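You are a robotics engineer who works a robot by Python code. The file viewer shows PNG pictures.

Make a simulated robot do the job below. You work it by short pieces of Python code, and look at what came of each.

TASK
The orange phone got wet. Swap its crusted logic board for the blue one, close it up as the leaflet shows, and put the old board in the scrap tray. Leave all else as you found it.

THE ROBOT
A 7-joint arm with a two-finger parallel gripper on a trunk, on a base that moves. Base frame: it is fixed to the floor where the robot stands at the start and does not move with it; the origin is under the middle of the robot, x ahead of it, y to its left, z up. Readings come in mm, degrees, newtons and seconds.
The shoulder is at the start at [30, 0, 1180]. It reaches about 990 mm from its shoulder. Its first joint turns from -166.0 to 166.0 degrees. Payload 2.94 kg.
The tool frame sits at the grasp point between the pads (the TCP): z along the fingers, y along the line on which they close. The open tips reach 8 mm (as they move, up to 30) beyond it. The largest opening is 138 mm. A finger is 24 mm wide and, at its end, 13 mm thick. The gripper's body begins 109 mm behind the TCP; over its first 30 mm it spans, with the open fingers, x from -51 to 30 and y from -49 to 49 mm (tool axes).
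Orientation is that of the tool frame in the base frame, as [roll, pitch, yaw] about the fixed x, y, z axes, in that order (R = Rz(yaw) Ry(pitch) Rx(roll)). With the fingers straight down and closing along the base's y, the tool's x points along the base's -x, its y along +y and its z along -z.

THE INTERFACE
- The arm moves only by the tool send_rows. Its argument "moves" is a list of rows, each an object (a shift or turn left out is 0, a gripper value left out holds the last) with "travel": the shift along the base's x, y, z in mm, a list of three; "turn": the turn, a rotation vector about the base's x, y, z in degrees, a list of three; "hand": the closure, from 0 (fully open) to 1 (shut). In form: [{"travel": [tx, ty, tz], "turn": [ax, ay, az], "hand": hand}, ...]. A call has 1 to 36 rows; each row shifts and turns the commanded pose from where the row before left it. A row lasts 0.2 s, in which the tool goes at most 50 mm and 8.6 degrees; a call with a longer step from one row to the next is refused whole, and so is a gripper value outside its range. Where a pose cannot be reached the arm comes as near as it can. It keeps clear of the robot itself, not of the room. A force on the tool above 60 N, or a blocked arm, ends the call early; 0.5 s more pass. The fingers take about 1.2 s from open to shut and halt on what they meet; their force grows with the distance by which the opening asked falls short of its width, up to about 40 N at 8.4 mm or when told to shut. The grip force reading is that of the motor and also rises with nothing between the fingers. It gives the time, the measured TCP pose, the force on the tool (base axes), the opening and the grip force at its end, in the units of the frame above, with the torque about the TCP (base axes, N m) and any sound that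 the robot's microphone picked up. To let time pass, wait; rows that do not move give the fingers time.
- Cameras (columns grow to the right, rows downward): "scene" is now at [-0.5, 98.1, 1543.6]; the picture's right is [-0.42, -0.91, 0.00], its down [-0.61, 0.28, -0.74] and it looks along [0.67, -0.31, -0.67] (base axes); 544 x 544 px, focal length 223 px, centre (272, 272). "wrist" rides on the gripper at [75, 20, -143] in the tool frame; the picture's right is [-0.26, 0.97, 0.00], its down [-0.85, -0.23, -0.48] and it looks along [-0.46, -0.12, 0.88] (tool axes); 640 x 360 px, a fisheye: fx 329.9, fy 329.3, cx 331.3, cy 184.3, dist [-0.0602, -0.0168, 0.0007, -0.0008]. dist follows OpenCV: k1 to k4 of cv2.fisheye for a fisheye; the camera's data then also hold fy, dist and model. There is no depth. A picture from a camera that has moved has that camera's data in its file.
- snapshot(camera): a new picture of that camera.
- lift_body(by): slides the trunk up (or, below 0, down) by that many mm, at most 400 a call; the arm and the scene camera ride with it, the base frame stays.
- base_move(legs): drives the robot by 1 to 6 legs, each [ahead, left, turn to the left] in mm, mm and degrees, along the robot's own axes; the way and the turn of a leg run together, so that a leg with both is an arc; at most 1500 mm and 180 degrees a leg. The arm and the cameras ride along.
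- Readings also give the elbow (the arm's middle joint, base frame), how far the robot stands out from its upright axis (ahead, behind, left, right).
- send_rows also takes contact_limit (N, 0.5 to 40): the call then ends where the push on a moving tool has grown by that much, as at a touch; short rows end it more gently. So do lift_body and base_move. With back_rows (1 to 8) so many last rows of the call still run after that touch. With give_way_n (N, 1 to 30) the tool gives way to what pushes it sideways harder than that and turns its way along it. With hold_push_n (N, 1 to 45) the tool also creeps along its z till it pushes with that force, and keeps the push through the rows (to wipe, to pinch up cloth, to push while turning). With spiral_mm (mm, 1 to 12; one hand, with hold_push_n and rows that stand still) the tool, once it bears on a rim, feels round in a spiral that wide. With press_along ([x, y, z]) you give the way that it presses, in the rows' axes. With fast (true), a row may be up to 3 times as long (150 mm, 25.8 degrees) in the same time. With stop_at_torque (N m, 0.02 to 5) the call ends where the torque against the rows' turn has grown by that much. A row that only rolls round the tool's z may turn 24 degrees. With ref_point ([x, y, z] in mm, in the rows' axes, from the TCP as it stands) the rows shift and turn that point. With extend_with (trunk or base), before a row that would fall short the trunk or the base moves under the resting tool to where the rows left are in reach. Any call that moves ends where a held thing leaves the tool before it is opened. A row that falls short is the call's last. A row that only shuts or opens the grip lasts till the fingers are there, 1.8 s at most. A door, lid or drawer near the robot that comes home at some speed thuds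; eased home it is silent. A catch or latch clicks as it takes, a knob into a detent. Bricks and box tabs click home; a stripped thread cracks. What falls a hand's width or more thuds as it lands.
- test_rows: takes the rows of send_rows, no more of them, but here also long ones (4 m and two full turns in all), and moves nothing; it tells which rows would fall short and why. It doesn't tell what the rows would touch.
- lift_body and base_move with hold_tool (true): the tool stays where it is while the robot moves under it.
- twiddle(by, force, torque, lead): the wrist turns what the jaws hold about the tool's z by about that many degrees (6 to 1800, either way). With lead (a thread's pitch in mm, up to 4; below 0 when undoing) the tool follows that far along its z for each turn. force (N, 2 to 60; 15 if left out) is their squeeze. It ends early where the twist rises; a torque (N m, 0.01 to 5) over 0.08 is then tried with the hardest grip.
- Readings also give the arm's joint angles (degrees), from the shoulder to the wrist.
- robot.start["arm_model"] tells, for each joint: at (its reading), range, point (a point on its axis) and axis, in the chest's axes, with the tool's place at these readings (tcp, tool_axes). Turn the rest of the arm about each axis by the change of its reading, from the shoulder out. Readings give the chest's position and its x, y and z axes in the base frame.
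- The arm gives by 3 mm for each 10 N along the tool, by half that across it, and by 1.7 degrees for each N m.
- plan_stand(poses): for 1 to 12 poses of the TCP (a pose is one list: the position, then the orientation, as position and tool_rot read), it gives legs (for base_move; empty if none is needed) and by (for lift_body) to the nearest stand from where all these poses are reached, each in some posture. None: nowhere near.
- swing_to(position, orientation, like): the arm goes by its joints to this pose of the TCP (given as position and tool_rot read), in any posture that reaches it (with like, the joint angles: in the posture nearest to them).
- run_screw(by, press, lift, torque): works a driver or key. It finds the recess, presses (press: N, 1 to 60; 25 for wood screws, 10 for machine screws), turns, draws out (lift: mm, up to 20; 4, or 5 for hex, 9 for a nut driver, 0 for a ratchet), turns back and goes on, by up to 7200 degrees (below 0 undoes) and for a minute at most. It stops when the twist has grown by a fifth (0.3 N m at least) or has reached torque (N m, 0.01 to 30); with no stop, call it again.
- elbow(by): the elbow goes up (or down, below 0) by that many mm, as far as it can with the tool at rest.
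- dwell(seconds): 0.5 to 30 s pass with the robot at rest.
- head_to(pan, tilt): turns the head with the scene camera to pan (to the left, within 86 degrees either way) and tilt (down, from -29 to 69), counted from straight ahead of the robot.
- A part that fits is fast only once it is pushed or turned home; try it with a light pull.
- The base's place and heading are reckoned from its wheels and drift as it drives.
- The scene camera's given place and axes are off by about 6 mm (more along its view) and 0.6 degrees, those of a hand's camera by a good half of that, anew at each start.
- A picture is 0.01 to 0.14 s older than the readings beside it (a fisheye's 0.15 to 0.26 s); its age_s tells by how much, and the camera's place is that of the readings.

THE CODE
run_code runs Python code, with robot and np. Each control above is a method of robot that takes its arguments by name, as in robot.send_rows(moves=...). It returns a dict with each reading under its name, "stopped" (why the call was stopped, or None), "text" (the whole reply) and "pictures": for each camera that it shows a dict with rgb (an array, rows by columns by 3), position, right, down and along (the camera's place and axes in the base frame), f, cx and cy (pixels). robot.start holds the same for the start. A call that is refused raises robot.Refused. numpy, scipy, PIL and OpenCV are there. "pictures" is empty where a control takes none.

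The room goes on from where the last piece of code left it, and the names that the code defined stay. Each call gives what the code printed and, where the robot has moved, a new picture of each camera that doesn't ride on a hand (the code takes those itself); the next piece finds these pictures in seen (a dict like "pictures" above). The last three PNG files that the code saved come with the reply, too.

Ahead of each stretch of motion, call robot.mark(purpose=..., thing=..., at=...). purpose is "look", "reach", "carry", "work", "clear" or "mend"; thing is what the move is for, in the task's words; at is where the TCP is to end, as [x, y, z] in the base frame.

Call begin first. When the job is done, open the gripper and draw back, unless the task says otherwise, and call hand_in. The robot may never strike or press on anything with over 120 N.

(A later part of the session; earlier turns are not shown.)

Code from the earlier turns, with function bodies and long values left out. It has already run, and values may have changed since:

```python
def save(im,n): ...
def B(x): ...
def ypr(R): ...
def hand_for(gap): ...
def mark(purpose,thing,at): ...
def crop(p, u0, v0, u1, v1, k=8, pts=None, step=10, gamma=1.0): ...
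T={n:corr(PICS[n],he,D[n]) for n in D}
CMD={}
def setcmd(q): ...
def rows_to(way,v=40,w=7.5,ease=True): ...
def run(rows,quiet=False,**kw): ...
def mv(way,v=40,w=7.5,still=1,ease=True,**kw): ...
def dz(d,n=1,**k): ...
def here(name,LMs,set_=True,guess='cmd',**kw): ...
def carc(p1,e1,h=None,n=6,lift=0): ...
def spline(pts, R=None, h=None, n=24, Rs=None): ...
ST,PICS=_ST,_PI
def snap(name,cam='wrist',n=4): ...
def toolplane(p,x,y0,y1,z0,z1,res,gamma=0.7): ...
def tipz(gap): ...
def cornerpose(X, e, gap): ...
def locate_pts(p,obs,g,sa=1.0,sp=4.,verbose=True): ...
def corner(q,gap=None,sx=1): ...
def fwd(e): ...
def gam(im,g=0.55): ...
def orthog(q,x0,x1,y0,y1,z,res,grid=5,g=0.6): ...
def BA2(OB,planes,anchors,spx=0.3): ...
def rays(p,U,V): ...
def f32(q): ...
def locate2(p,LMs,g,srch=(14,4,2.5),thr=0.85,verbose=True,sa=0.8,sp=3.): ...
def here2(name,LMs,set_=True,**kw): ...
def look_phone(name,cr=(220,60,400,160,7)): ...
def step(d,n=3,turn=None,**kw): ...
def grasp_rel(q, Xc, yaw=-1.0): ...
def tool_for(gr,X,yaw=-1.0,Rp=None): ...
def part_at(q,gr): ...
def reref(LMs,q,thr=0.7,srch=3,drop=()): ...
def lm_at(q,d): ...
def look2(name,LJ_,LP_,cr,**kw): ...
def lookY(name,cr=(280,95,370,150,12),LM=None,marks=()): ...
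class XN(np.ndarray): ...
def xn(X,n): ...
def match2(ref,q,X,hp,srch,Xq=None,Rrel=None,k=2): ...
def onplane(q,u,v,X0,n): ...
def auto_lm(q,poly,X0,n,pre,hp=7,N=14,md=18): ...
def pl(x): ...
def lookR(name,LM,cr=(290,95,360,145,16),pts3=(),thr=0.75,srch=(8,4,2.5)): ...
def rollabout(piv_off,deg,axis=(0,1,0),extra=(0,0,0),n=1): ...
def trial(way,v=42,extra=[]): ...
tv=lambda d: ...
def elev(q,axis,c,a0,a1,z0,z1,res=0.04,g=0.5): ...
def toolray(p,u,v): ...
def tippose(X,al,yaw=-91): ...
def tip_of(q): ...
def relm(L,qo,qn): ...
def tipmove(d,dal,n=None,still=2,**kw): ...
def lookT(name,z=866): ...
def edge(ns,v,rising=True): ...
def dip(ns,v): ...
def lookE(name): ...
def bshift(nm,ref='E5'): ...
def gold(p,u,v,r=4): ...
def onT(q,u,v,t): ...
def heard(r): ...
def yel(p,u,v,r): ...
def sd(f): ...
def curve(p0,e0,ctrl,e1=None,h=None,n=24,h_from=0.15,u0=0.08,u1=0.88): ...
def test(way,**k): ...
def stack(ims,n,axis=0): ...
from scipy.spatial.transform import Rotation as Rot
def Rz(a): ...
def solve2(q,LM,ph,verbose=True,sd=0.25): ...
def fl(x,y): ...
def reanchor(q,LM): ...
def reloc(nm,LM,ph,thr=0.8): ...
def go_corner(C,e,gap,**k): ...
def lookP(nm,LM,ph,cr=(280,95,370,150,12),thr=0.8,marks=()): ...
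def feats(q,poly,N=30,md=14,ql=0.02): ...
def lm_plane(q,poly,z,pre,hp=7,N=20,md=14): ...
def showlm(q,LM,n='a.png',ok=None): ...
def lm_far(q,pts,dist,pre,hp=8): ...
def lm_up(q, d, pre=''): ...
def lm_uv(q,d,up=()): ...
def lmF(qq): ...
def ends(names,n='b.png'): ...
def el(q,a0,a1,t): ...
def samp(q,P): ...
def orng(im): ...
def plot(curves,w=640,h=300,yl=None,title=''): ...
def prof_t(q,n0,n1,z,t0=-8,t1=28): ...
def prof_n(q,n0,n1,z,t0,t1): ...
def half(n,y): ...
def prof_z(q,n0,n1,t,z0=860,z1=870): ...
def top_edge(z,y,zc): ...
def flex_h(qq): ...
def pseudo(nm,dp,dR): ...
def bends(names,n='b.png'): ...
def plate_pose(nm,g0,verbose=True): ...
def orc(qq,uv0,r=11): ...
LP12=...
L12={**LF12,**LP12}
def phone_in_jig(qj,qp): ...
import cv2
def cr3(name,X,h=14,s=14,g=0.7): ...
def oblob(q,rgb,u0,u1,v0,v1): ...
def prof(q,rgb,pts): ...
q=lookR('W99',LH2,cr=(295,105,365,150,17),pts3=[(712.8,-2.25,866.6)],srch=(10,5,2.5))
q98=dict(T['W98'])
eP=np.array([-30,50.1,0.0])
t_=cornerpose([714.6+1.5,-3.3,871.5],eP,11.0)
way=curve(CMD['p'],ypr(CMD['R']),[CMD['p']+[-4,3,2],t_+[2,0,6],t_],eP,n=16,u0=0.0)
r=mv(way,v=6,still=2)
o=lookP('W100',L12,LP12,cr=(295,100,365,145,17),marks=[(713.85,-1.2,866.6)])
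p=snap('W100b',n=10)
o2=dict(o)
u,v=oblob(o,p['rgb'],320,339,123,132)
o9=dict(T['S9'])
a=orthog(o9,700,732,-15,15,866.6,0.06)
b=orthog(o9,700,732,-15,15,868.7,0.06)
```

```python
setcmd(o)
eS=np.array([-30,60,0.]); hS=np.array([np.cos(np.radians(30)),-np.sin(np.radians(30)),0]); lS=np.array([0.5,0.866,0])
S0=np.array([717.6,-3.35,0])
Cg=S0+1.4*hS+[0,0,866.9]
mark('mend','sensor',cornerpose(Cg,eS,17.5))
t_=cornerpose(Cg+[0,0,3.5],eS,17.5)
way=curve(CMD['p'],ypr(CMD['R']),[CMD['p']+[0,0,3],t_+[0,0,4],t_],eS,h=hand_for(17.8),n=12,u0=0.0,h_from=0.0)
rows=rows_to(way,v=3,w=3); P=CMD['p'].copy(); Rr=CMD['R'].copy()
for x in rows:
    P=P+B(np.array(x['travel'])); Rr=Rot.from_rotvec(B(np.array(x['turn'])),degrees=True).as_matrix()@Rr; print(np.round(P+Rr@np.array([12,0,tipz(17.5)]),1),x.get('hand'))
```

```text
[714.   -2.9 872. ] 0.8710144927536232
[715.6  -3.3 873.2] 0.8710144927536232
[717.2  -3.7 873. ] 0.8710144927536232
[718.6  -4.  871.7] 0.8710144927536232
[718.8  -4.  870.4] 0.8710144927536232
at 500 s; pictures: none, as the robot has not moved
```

```python
r=mv(way,v=3,w=3,still=2)
o=lookP('W101',L12,LP12,cr=(300,105,360,145,20),marks=[(717.7,-3.3,868.7),(714.0,-2.2,866.6)])
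```

```text
t 501.7 p [703.43   5.5  895.7 ] ypr [-29.7  59.4   0.5] F [0.94 1.17 0.4 ] M [-0.01 -0.    0.01] gap 18.0 grip 0.1 stop None
    ['mean force: [0.05, -0.12, 0.46]', "joints allow a turn about the tool's z of: [210.0, -330.0]"]
    cmd [701.64   5.86 895.71] [-30.  60.   0.] est [703.82   5.85 894.61]
phone-frame TCP [701.63   4.75 894.58] [-29.69  59.95   0.09] corner [718.88  -5.04 869.25] shift [-0.04 -0.23 -0.02] n 52 nph 15 med 0.2 big [('g12', np.float64(0.7)), ('red', np.float64(0.6)), ('red2', np.float64(0.6)), ('bl', np.float64(2.1)), ('pat', np.float64(1.1)), ('ys', np.float64(0.6)), ('nc', np.float64(1.6))]
at 502 s; pictures: scene, b.png
```

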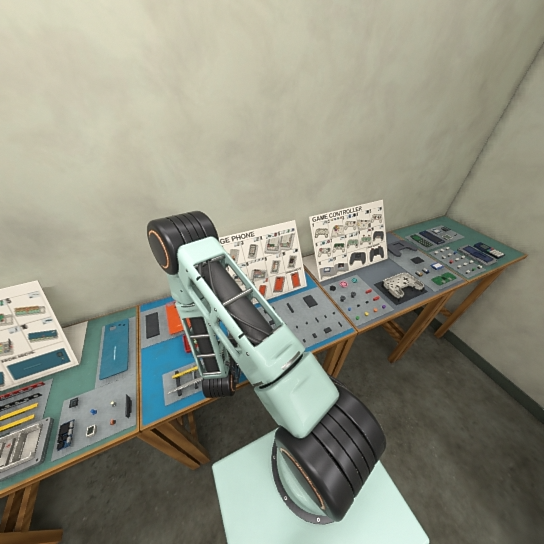

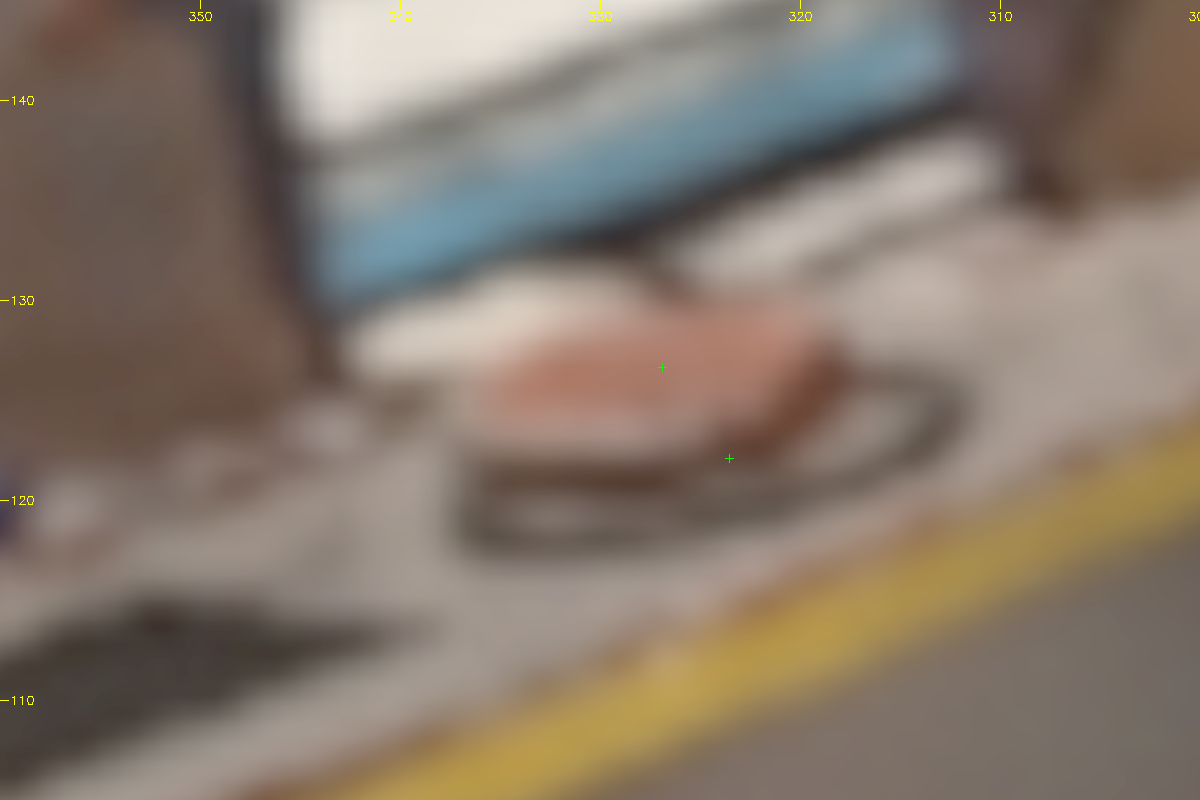

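```python
p=snap('W101b',n=10)
def oc(rgb,u0,u1,v0,v1,lo=12,hi=40):
    sub=rgb[v0:v1,u0:u1].astype(float); w=np.clip(sub[...,0]-sub[...,1]-lo,0,hi-lo)*np.clip((sub[...,0]-75)/25,0,1)
    yy,xx=np.mgrid[v0:v1,u0:u1]; return (w*xx).sum()/w.sum(),(w*yy).sum()/w.sum()
u,v=oc(p['rgb'],316,339,123,132); print(u,v,[onplane(o,u,v,np.array([0,0,z]),np.array([0,0,1.])) for z in (868.4,868.7,869.0,869.3)])
o0=T['W100p']; u,v=329.5,127.4; print([onplane(o0,u,v,np.array([0,0,z]),np.array([0,0,1.])) for z in (868.4,868.7,869.0,869.3)])
for nm,bx in [('S9',(313,334,113,124)),('S10',(316,339,126,136))]:
    u,v=oc(PICS[nm]['rgb'],*bx); print(nm,u,v,[onplane(T[nm],u,v,np.array([0,0,z]),np.array([0,0,1.])) for z in (868.4,868.7,869.0)])
stack([crop(PICS['S10'],305,118,348,142,14,gamma=0.7),crop(p,305,113,348,137,14,gamma=0.7)],'a.png',1);
```

```text
327.6254617619281 126.75904694729041 [array([719.53,  -4.12, 868.4 ]), array([718.43,  -3.36, 868.7 ]), array([717.33,  -2.6 , 869.  ]), array([716.24,  -1.85, 869.3 ])]
[array([718.48,  -3.72, 868.4 ]), array([717.88,  -3.3 , 868.7 ]), array([717.29,  -2.89, 869.  ]), array([716.7 ,  -2.47, 869.3 ])]
S9 323.4718179639079 118.12541519706879 [array([715.55,  -2.22, 868.4 ]), array([714.55,  -1.52, 868.7 ]), array([713.55,  -0.81, 869.  ])]
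S10 327.25194727877096 131.59374224809406 [array([714.49,  -1.56, 868.4 ]), array([713.3 ,  -0.72, 868.7 ]), array([712.11,   0.12, 869.  ])]
at 502 s; pictures: a.png
```

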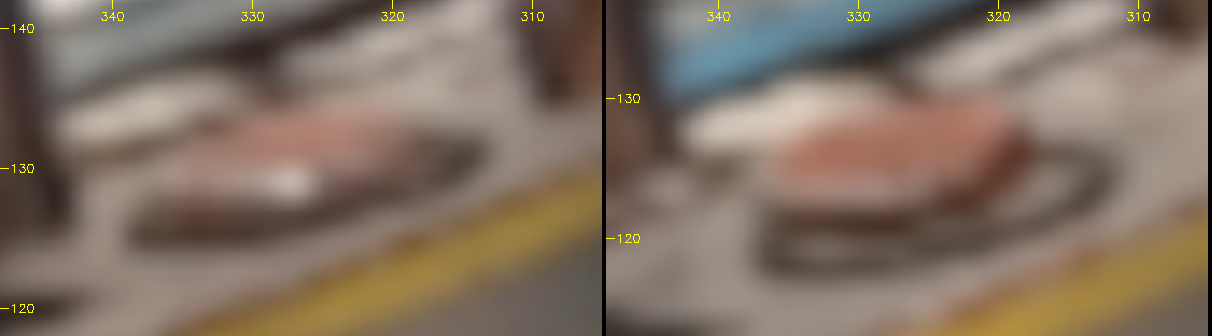

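```python
setcmd(o)
d=np.array([718.55,-3.6,867.35])-corner(o,18.0); print(d)
r=run([tv(d/3) for _ in range(3)]+[{},{},{}],contact_limit=2.5)
o=lookP('W102',L12,LP12,cr=(300,108,360,148,20),marks=[(717.3,-2.8,869.0),(714.0,-2.2,866.6)])
```

```text
[-0.33  1.44 -1.9 ]
t 503.1 p [703.63   5.14 893.9 ] ypr [-29.7  59.3   0.4] F [-1.    0.26 -0.2 ] M [ 0.   -0.01 -0.01] gap 18.0 grip 0.0 stop None
    ['mean force: [-0.12, 0.08, -0.01]', "joints allow a turn about the tool's z of: [210.0, -330.0]"]
    cmd [701.3    6.18 892.69] [-29.69  59.95   0.09] est [701.83   4.38 892.78]
phone-frame TCP [701.82   6.67 893.23] [-29.7   59.98   0.16] corner [719.11  -3.09 867.9 ] shift [-0.07 -0.24 -0.04] n 52 nph 15 med 0.17 big [('rb', np.float64(0.7)), ('g5', np.float64(0.9)), ('g13', np.float64(0.8)), ('red', np.float64(0.5)), ('red2', np.float64(0.6)), ('yl', np.float64(0.6)), ('pat', np.float64(1.2)), ('nc', np.float64(1.2))]
at 503 s; pictures: scene, b.png
```

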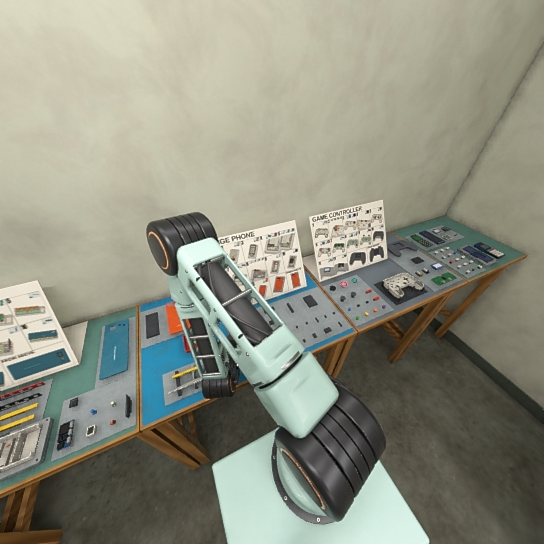

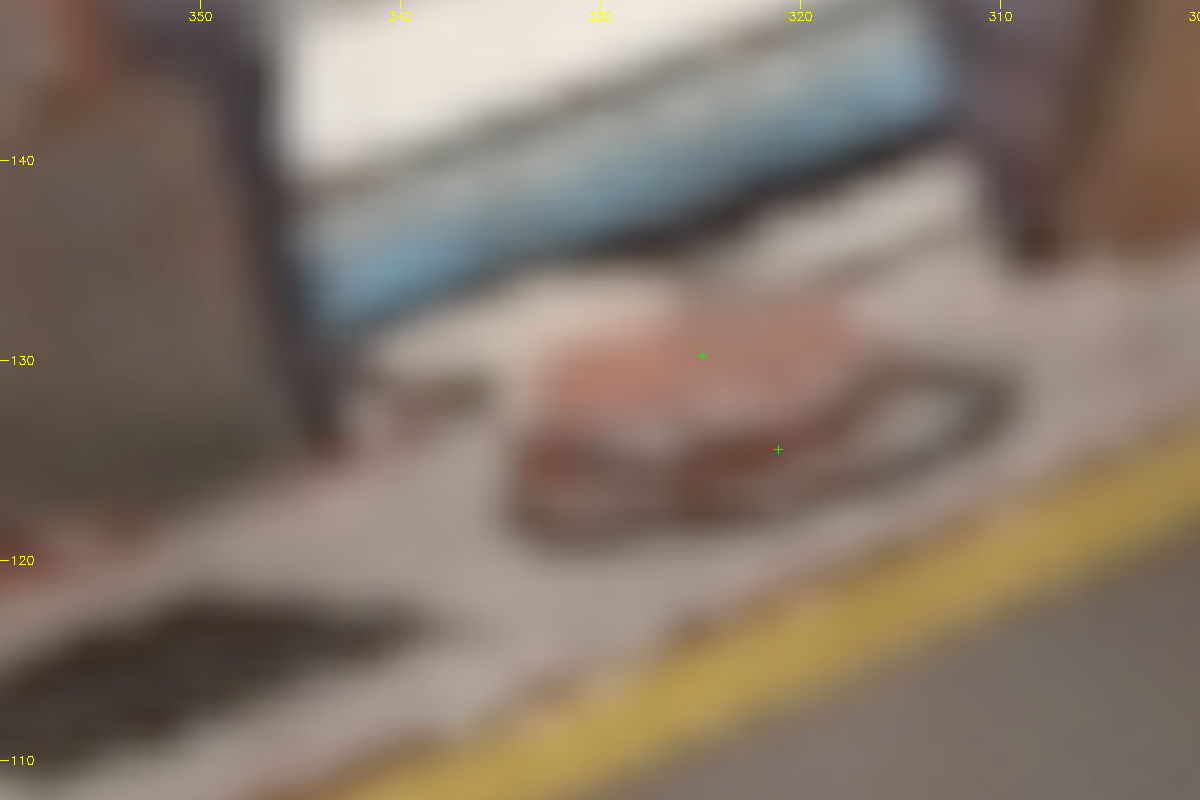

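```python
r=run([tv([-0.2,-0.2,-0.35]) for _ in range(2)]+[{},{},{}],contact_limit=2.5)
o=lookP('W103',L12,LP12,cr=(300,108,360,148,20),marks=[(717.3,-2.8,869.0),(714.0,-2.2,866.6)])
```

```text
t 504.3 p [703.63   5.14 893.9 ] ypr [-29.7  59.3   0.4] F [ 0.41  0.   -0.3 ] M [-0.    0.01  0.  ] gap 18.0 grip 0.1 stop None
    ['mean force: [-0.04, -0.16, 0.23]', "joints allow a turn about the tool's z of: [210.0, -330.0]"]
    cmd [700.9    5.78 891.99] [-29.69  59.95   0.09] est [701.83   4.38 892.78]
phone-frame TCP [701.78   6.61 893.22] [-29.72  59.97   0.16] corner [719.05  -3.16 867.89] shift [-0.09 -0.23 -0.02] n 52 nph 15 med 0.16 big [('rb', np.float64(0.7)), ('g5', np.float64(0.8)), ('g13', np.float64(0.8)), ('red', np.float64(0.6)), ('yl', np.float64(1.0)), ('pat', np.float64(1.3)), ('ys', np.float64(0.5)), ('nc', np.float64(1.3))]
at 504 s; pictures: scene, b.png
```

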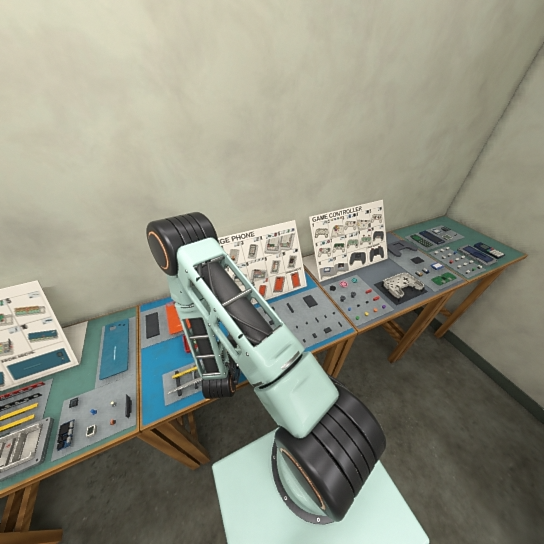

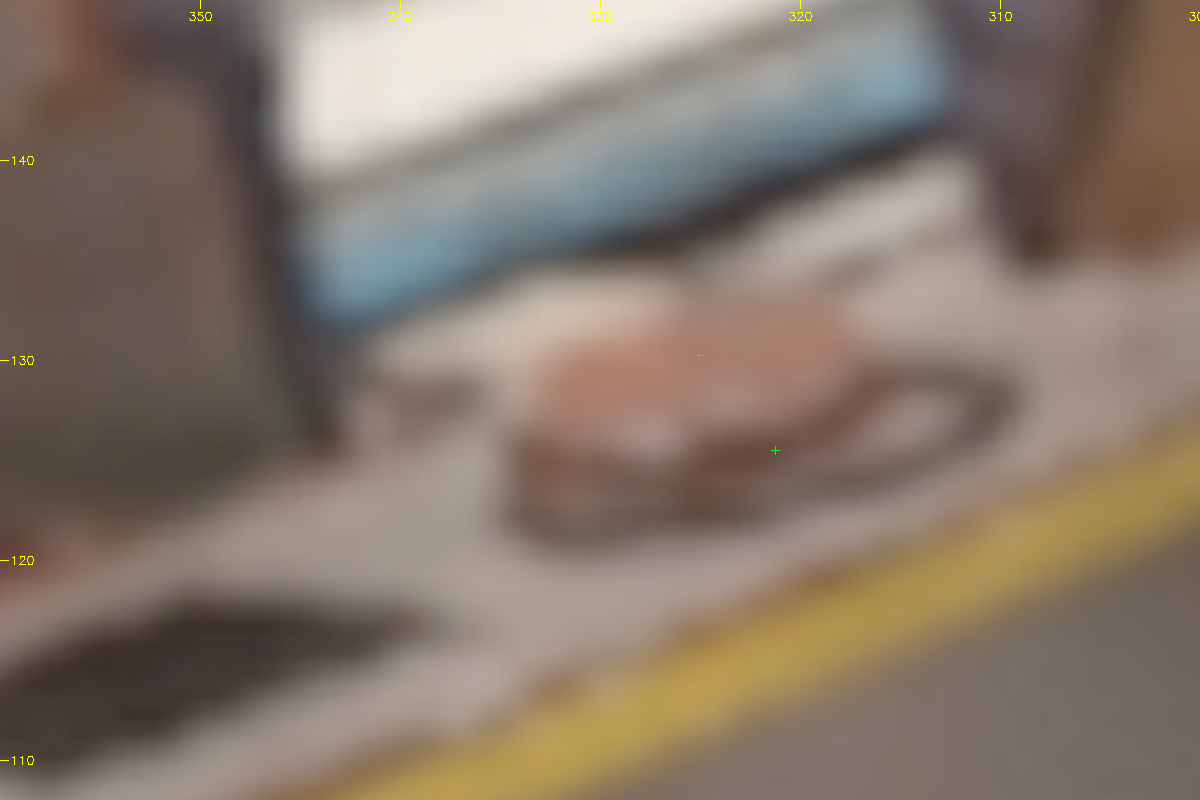

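```python
r=run([tv([-0.05,-0.05,-0.3]) for _ in range(2)]+[{},{},{}],contact_limit=2.5)
o=lookP('W104',L12,LP12,cr=(300,108,360,148,20),marks=[(717.3,-2.8,869.0),(714.0,-2.2,866.6)])
```

```text
t 505.5 p [703.02   5.5  893.5 ] ypr [-29.7  59.3   0.4] F [-0.12  0.07  1.2 ] M [0.   0.03 0.02] gap 18.0 grip 0.1 stop None
    ['mean force: [-0.37, -0.09, 0.2]', "joints allow a turn about the tool's z of: [210.0, -330.0]"]
    cmd [700.8    5.68 891.39] [-29.69  59.95   0.09] est [701.22   4.74 892.38]
phone-frame TCP [701.08   6.32 892.35] [-29.72  59.99   0.17] corner [718.36  -3.44 867.02] shift [-0.04 -0.29 -0.03] n 52 nph 15 med 0.15 big [('rb', np.float64(0.9)), ('g5', np.float64(0.7)), ('red', np.float64(0.6)), ('red2', np.float64(0.5)), ('pat', np.float64(1.0)), ('ys', np.float64(0.8)), ('nc', np.float64(1.4))]
at 506 s; pictures: scene, b.png
```

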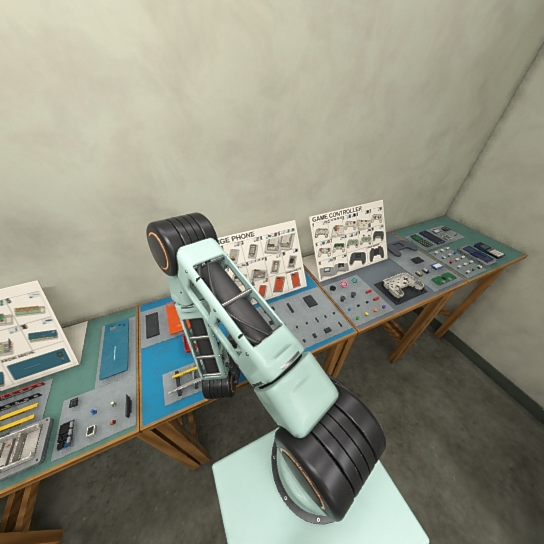

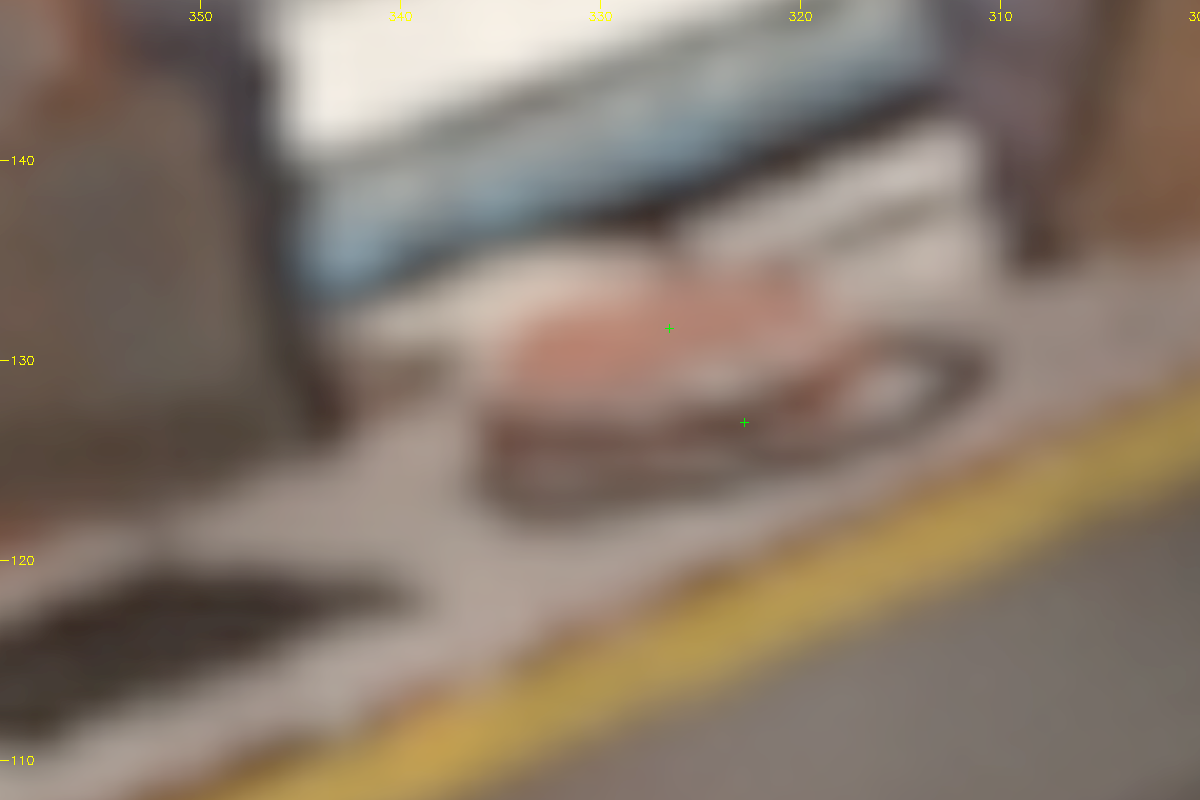

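```python
r=run([{'hand':hand_for(14.8)},{'hand':hand_for(11.7)},{'hand':hand_for(8.6)},{},{}])
o=lookP('W105',L12,LP12,cr=(300,108,360,148,20),marks=[(717.3,-2.8,869.0),(714.0,-2.2,866.6)])
```

```text
t 506.9 p [703.02   5.5  893.6 ] ypr [-29.7  59.3   0.4] F [-0.9   0.28 -0.1 ] M [0.03 0.02 0.  ] gap 11.1 grip 12.3 stop None
    ['mean force: [0.16, -0.16, 0.01]', "joints allow a turn about the tool's z of: [210.0, -330.0]"]
    cmd [700.8    5.68 891.39] [-29.69  59.95   0.09] est [701.22   4.74 892.48]
phone-frame TCP [701.07   6.38 892.32] [-29.71  59.97   0.16] corner [717.99  -3.18 867.23] shift [-0.03 -0.31 -0.04] n 55 nph 16 med 0.15 big [('h3', np.float64(0.5)), ('red', np.float64(0.5)), ('red2', np.float64(0.5)), ('yl', np.float64(0.8)), ('pat', np.float64(0.5)), ('nc', np.float64(1.4))]
at 507 s; pictures: scene, b.png
```

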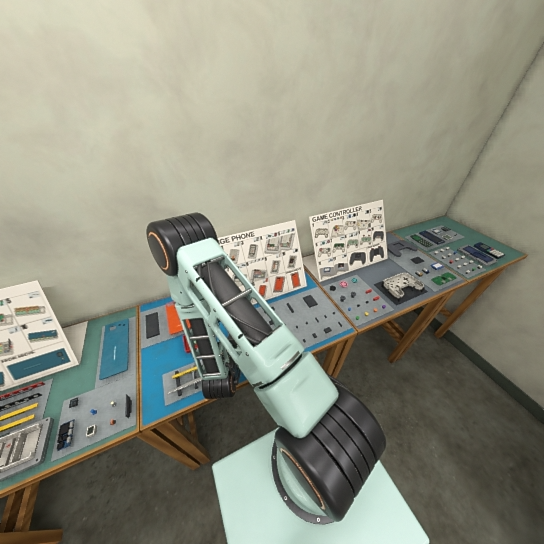

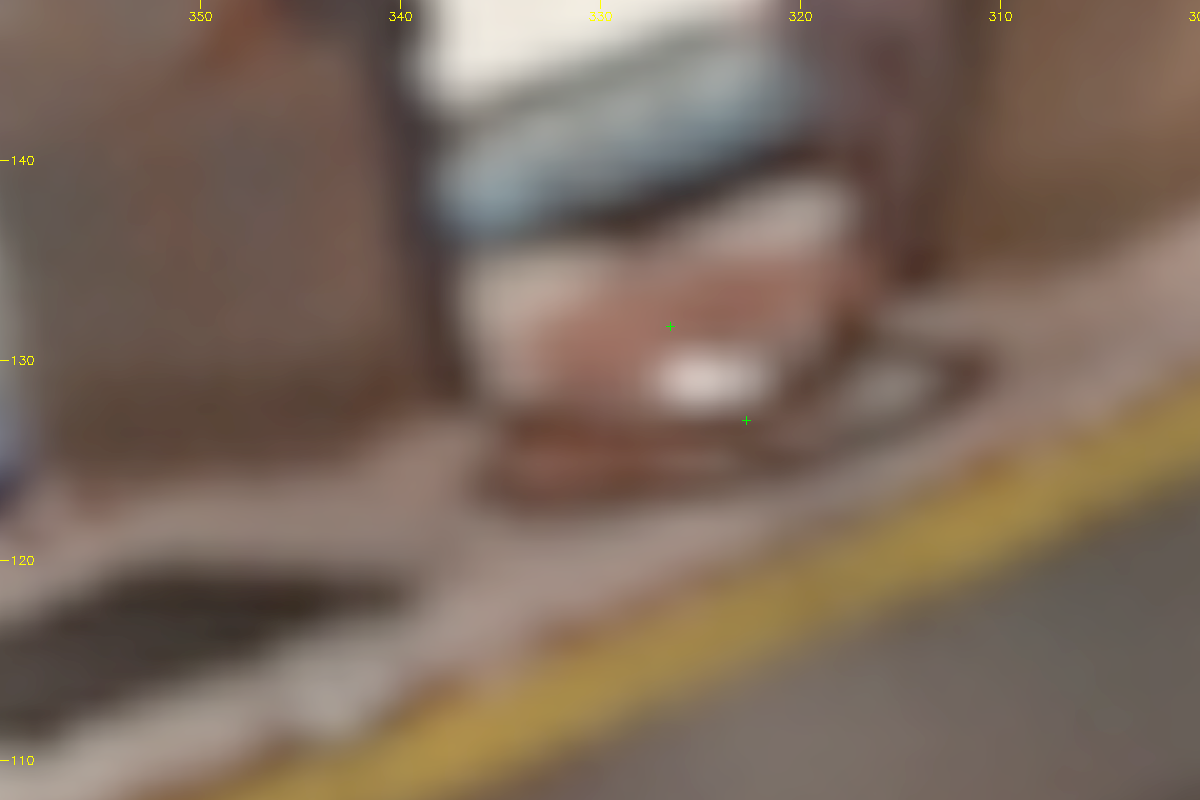

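```python
setcmd(o)
mark('carry','sensor',cornerpose([714.85,-2.3,866.9],eS,11.1))
d=np.array([714.85,-2.3,867.5])-corner(o,11.1); print(d)
r=run([tv([d[0]*0.2,d[1]*0.2,0.6]),tv([d[0]*0.4,d[1]*0.4,0.1]),tv([d[0]*0.4,d[1]*0.4,d[2]-0.7]),{},{}],contact_limit=4)
o=lookP('W106',L12,LP12,cr=(300,108,360,148,20),marks=[(714.15,-1.9,868.7),(714.15,-1.9,866.6)])
```

```text
[-3.14  0.88  0.27]
t 508.1 p [700.27   6.54 894.  ] ypr [-29.7  59.3   0.4] F [-0.37  0.22 -0.5 ] M [0.03 0.02 0.02] gap 11.1 grip 11.9 stop None
    ['mean force: [0.28, -0.27, -0.52]', "joints allow a turn about the tool's z of: [210.0, -330.0]"]
    cmd [697.93   7.26 892.59] [-29.71  59.97   0.16] est [698.32   7.43 892.72]
phone-frame TCP [698.18   7.08 893.44] [-29.7   59.98   0.21] corner [715.12  -2.46 868.35] shift [-0.07 -0.32 -0.07] n 55 nph 16 med 0.14 big [('gNLi', np.float64(0.6)), ('g12', np.float64(0.6)), ('g13', np.float64(0.7)), ('h3', np.float64(0.6)), ('red2', np.float64(0.6)), ('pat', np.float64(0.8)), ('nc', np.float64(1.2))]
at 508 s; pictures: scene, b.png
```

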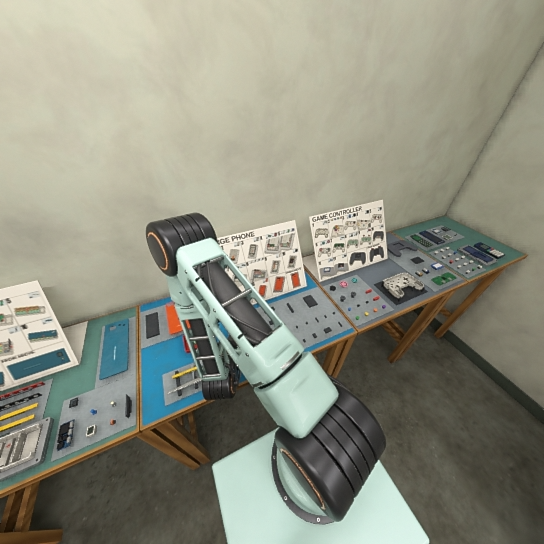

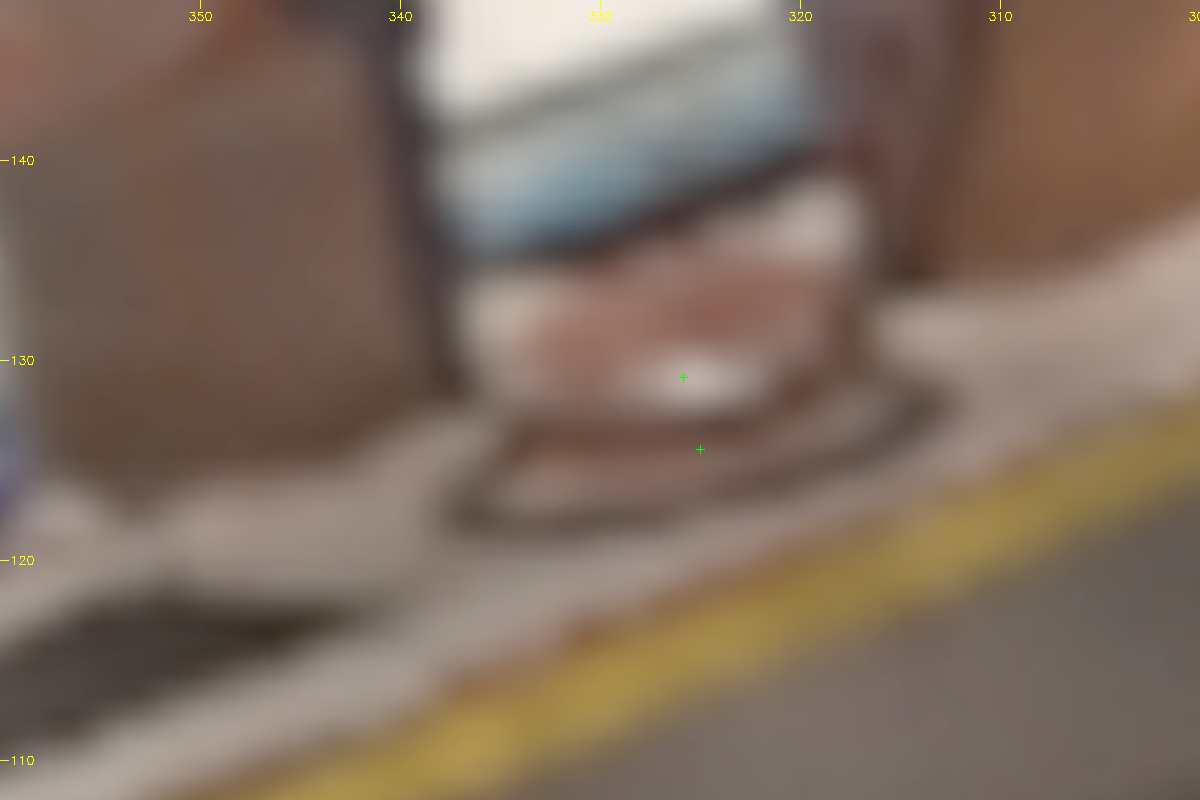

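```python
mark('work','sensor',cornerpose([714.85,-2.3,866.7],eS,11.1))
r=run([tv([-0.05,0.04,-0.5]) for _ in range(4)]+[{},{},{}],contact_limit=5)
print(heard(r))
o=lookP('W107',L12,LP12,cr=(300,108,360,148,20),marks=[(714.15,-1.9,868.7),(714.15,-1.9,866.6)])
```

```text
t 509.7 p [699.29   7.53 893.1 ] ypr [-29.8  59.6   0.7] F [ 1.46 -0.04  3.3 ] M [-0.06 -0.06 -0.01] gap 11.1 grip 12.4 stop None
    ['mean force: [1.18, -1.41, 2.64]', "joints allow a turn about the tool's z of: [210.0, -320.0]"]
    cmd [697.73   7.42 890.59] [-29.71  59.97   0.16] est [697.34   8.42 891.82]
[]
phone-frame TCP [697.89   7.85 892.07] [-29.81  60.2    0.23] corner [714.9   -1.75 867.05] shift [-0.06 -0.38 -0.01] n 55 nph 16 med 0.11 big [('h3', np.float64(0.6)), ('red', np.float64(0.5)), ('nc', np.float64(1.3))]
at 510 s; pictures: scene, b.png
```

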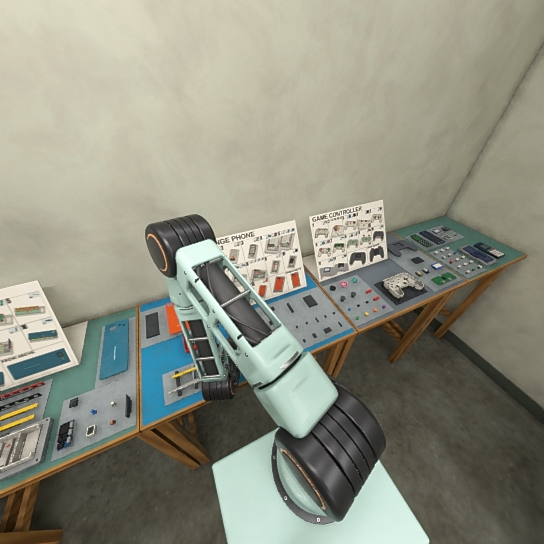

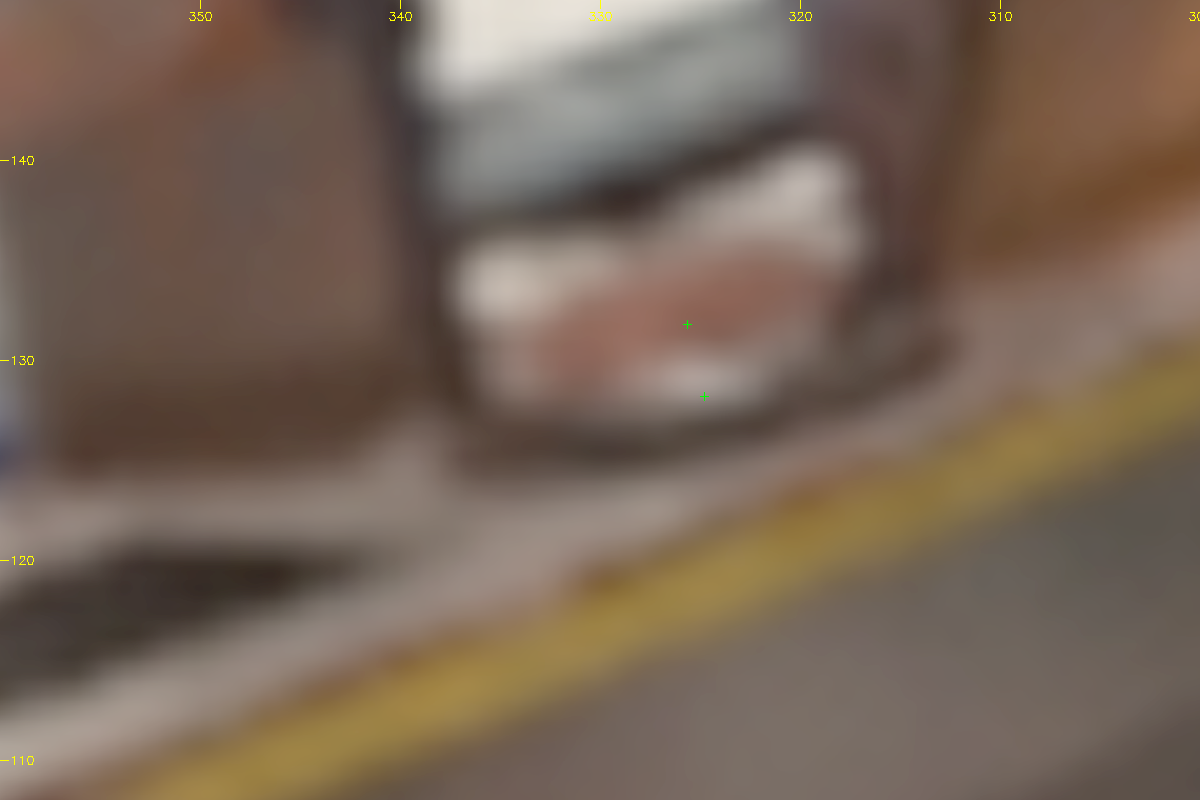

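```python
mark('clear','sensor',CMD['p']+[0,0,10])
r=run([dict(tv([0,0,0.8]),hand=hand_for(14.5)),dict(tv([0,0,1.0]),hand=hand_for(17)),tv([0,0,2.5]),tv([0,0,3]),tv([0,0,2]),{},{}])
print(heard(r))
o=lookP('W108',L12,LP12,cr=(295,95,355,135,20),marks=[(714.15,-1.9,868.7),(714.15,-1.9,866.6)])
p=snap('W108b',n=10)
stack([crop(PICS['S9'],303,106,345,130,14,gamma=0.7),crop(p,303,106,345,130,14,gamma=0.7)],'a.png',1);
u,v=oc(p['rgb'],313,335,113,126); print(u,v,[onplane(o,u,v,np.array([0,0,z]),np.array([0,0,1.])) for z in (868.4,868.7,869.0)])
```

```text
t 511.3 p [697.88   8.2  901.  ] ypr [-29.9  59.2   0.5] F [ 0.32 -0.43 -0.3 ] M [ 0.02  0.01 -0.01] gap 17.5 grip 0.1 stop None
    ['mean force: [0.56, 0.16, -0.3]', "joints allow a turn about the tool's z of: [210.0, -320.0]"]
    cmd [697.73   7.42 899.89] [-29.71  59.97   0.16] est [695.93   9.08 899.72]
[]
phone-frame TCP [697.04   8.2  900.1 ] [-29.63  59.78   0.16] corner [714.23  -1.48 874.72] shift [-0.06 -0.22 -0.14] n 51 nph 15 med 0.2 big [('r3', np.float64(0.6)), ('rb', np.float64(0.7)), ('red', np.float64(0.6)), ('usb', np.float64(0.5)), ('vib', np.float64(0.5)), ('bt1', np.float64(0.5)), ('bl', np.float64(0.5)), ('pat', np.float64(1.2)), ('ys', np.float64(0.6)), ('nc', np.float64(1.1))]
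323.92368181759974 118.50054430655346 [array([715.39,  -2.05, 868.4 ]), array([714.43,  -1.38, 868.7 ]), array([713.47,  -0.72, 869.  ])]
at 511 s; pictures: scene, b.png, a.png
```

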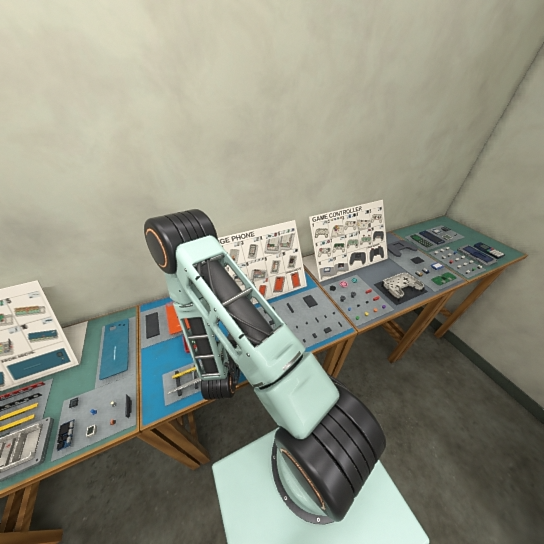

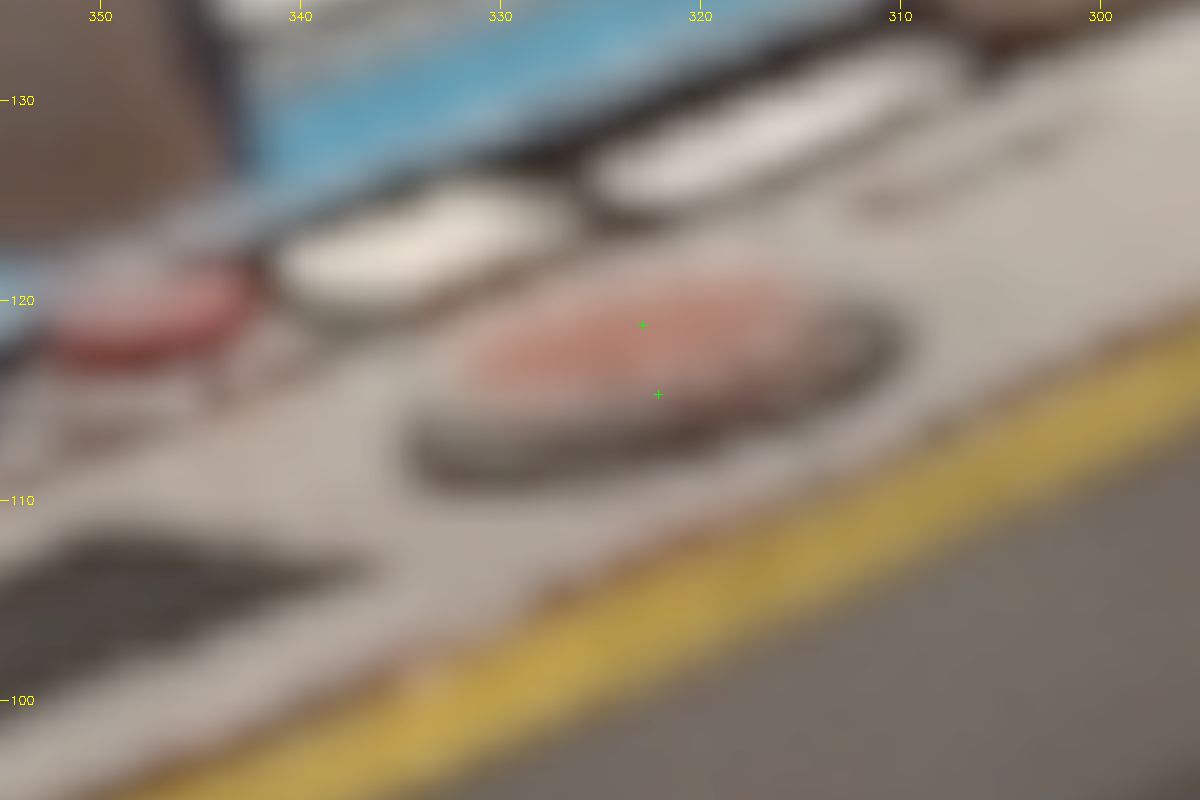

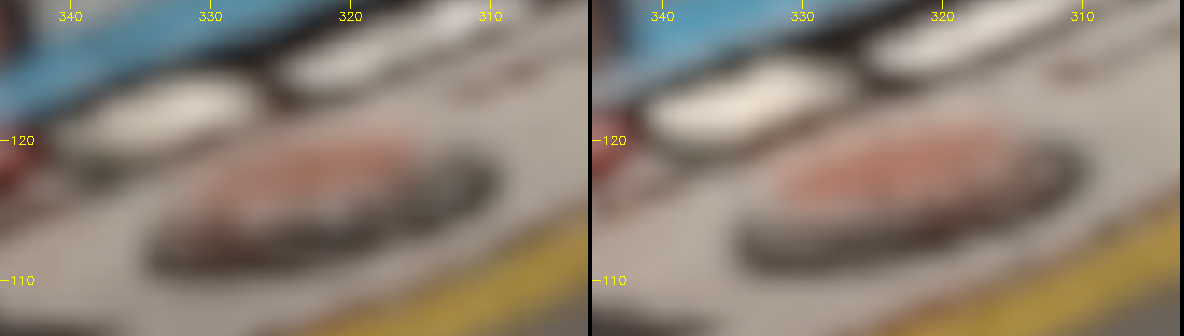

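```python
for nm in ['L1','L2']:
    print(nm,PICS[nm]['rgb'].shape)
save(cv2.resize(PICS['L1']['rgb'][::-1,::-1],None,fx=2.2,fy=2.2,interpolation=cv2.INTER_CUBIC),'a.png')
save(cv2.resize(PICS['L2']['rgb'][::-1,::-1],None,fx=2.2,fy=2.2,interpolation=cv2.INTER_CUBIC),'b.png')
save(cv2.resize(PICS['W108b']['rgb'][::-1,::-1],None,fx=2.2,fy=2.2,interpolation=cv2.INTER_CUBIC),'c.png')
```

```text
L1 (360, 640, 3)
L2 (360, 640, 3)
at 511 s; pictures: a.png, b.png, c.png
```

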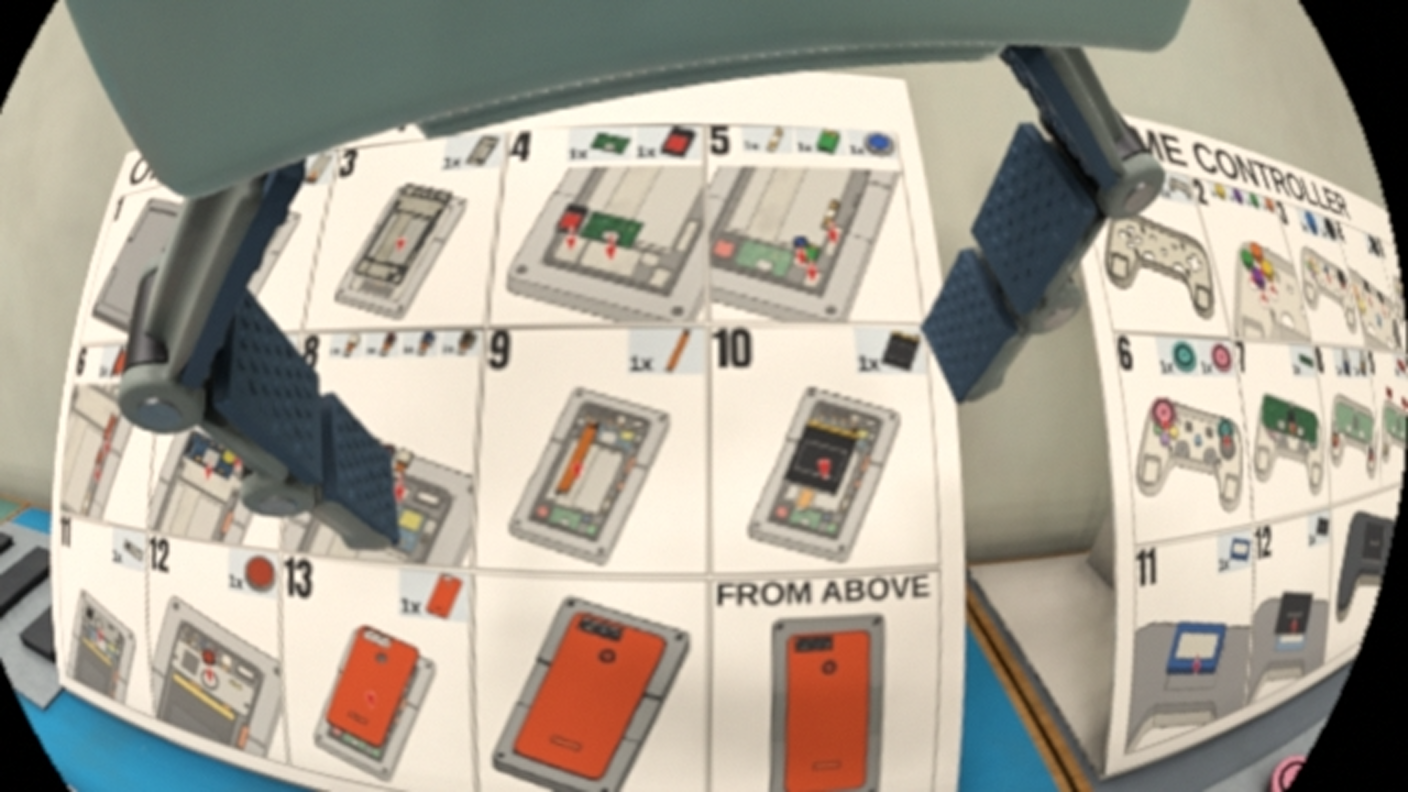

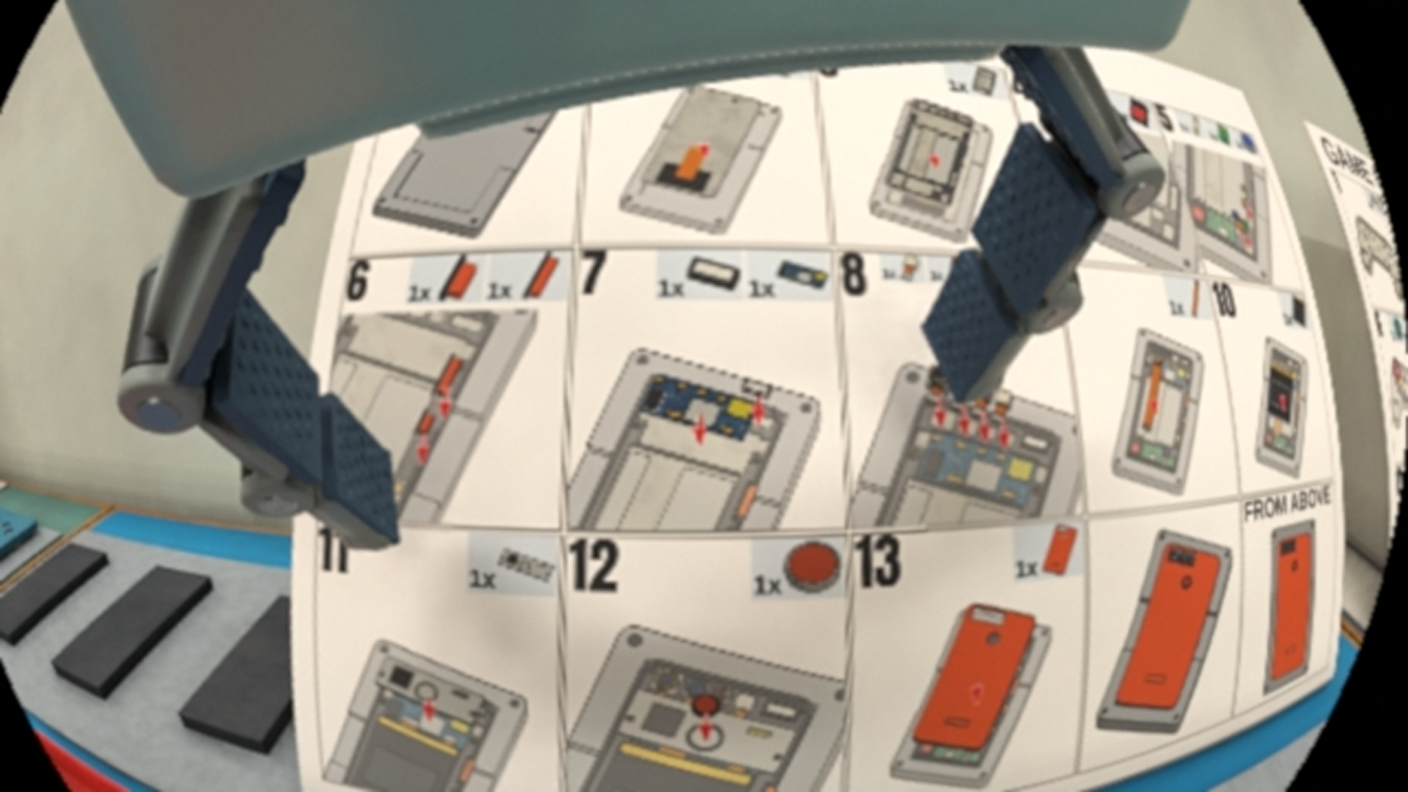

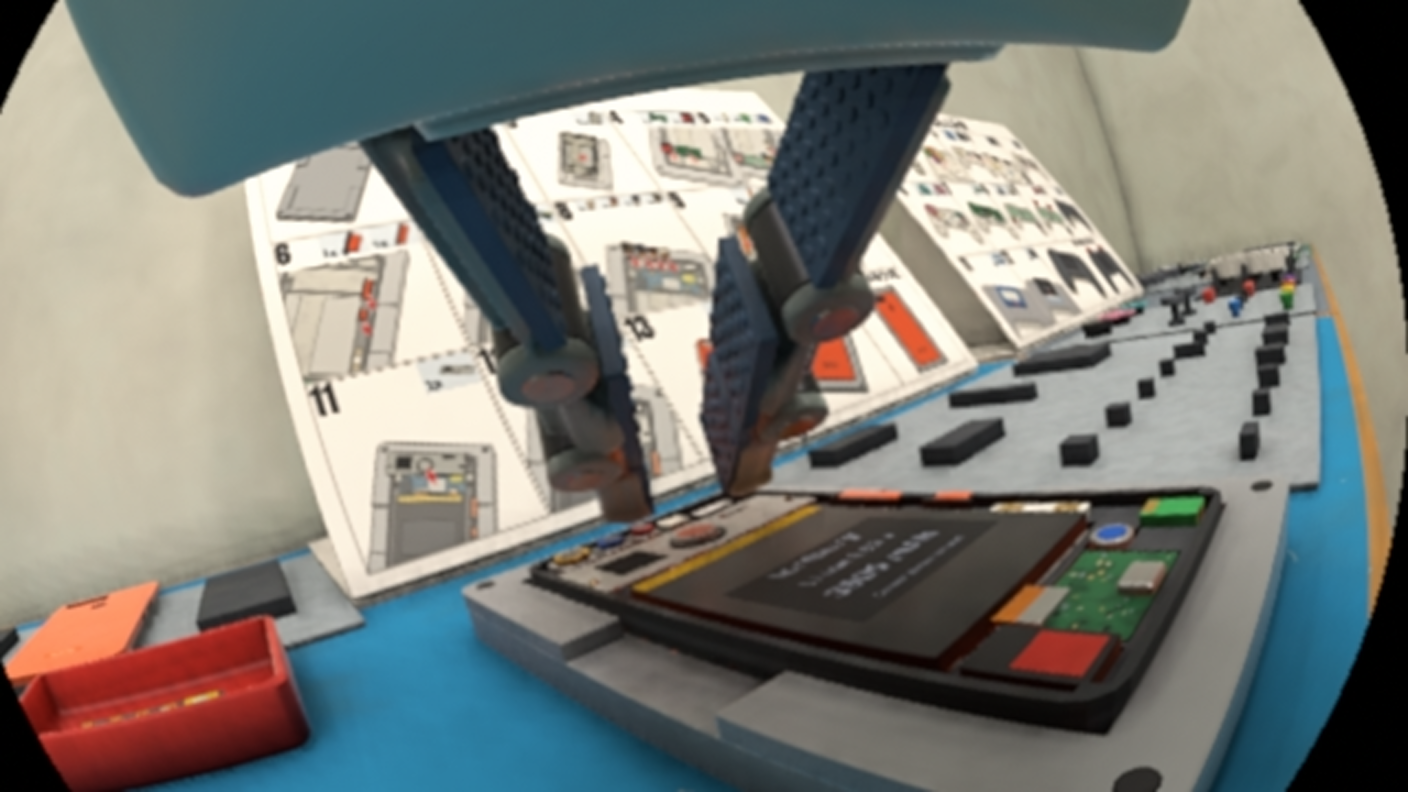

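```python
setcmd(o)
mark('work','sensor',cornerpose([714.25,-1.6,868.6],eS,0))
d=np.array([714.25,-1.6,870.6])-corner(o,0.0); print(d)
r=run([dict(tv(d*0.2),hand=1.0),tv(d*0.4),tv(d*0.4)]+[tv([0,0,-0.8]) for _ in range(6)]+[{},{}],contact_limit=6)
print(heard(r))
o=lookP('W109',L12,LP12,cr=(300,108,360,148,20),marks=[(714.15,-1.6,868.7),(714.15,-1.6,866.6)])
```

```text
[ 1.19 -0.78 -4.91]
t 513.7 p [700.84   7.93 892.7 ] ypr [-29.9  59.5   0.6] F [-0.65 -0.68  3.6 ] M [-0.   -0.03  0.02] gap 0.1 grip 34.2 stop None
    ['mean force: [-0.75, 0.15, 4.33]', "joints allow a turn about the tool's z of: [210.0, -330.0]"]
    cmd [698.23   7.42 890.39] [-29.63  59.78   0.16] est [700.     7.93 891.8 ]
[]
phone-frame TCP [699.28   7.31 892.46] [-29.82  60.09   0.29] corner [715.42  -1.78 867.96] shift [-0.09 -0.29 -0.04] n 54 nph 16 med 0.11 big [('rb', np.float64(0.6)), ('pat', np.float64(0.7)), ('nc', np.float64(1.1))]
at 514 s; pictures: scene, b.png
```

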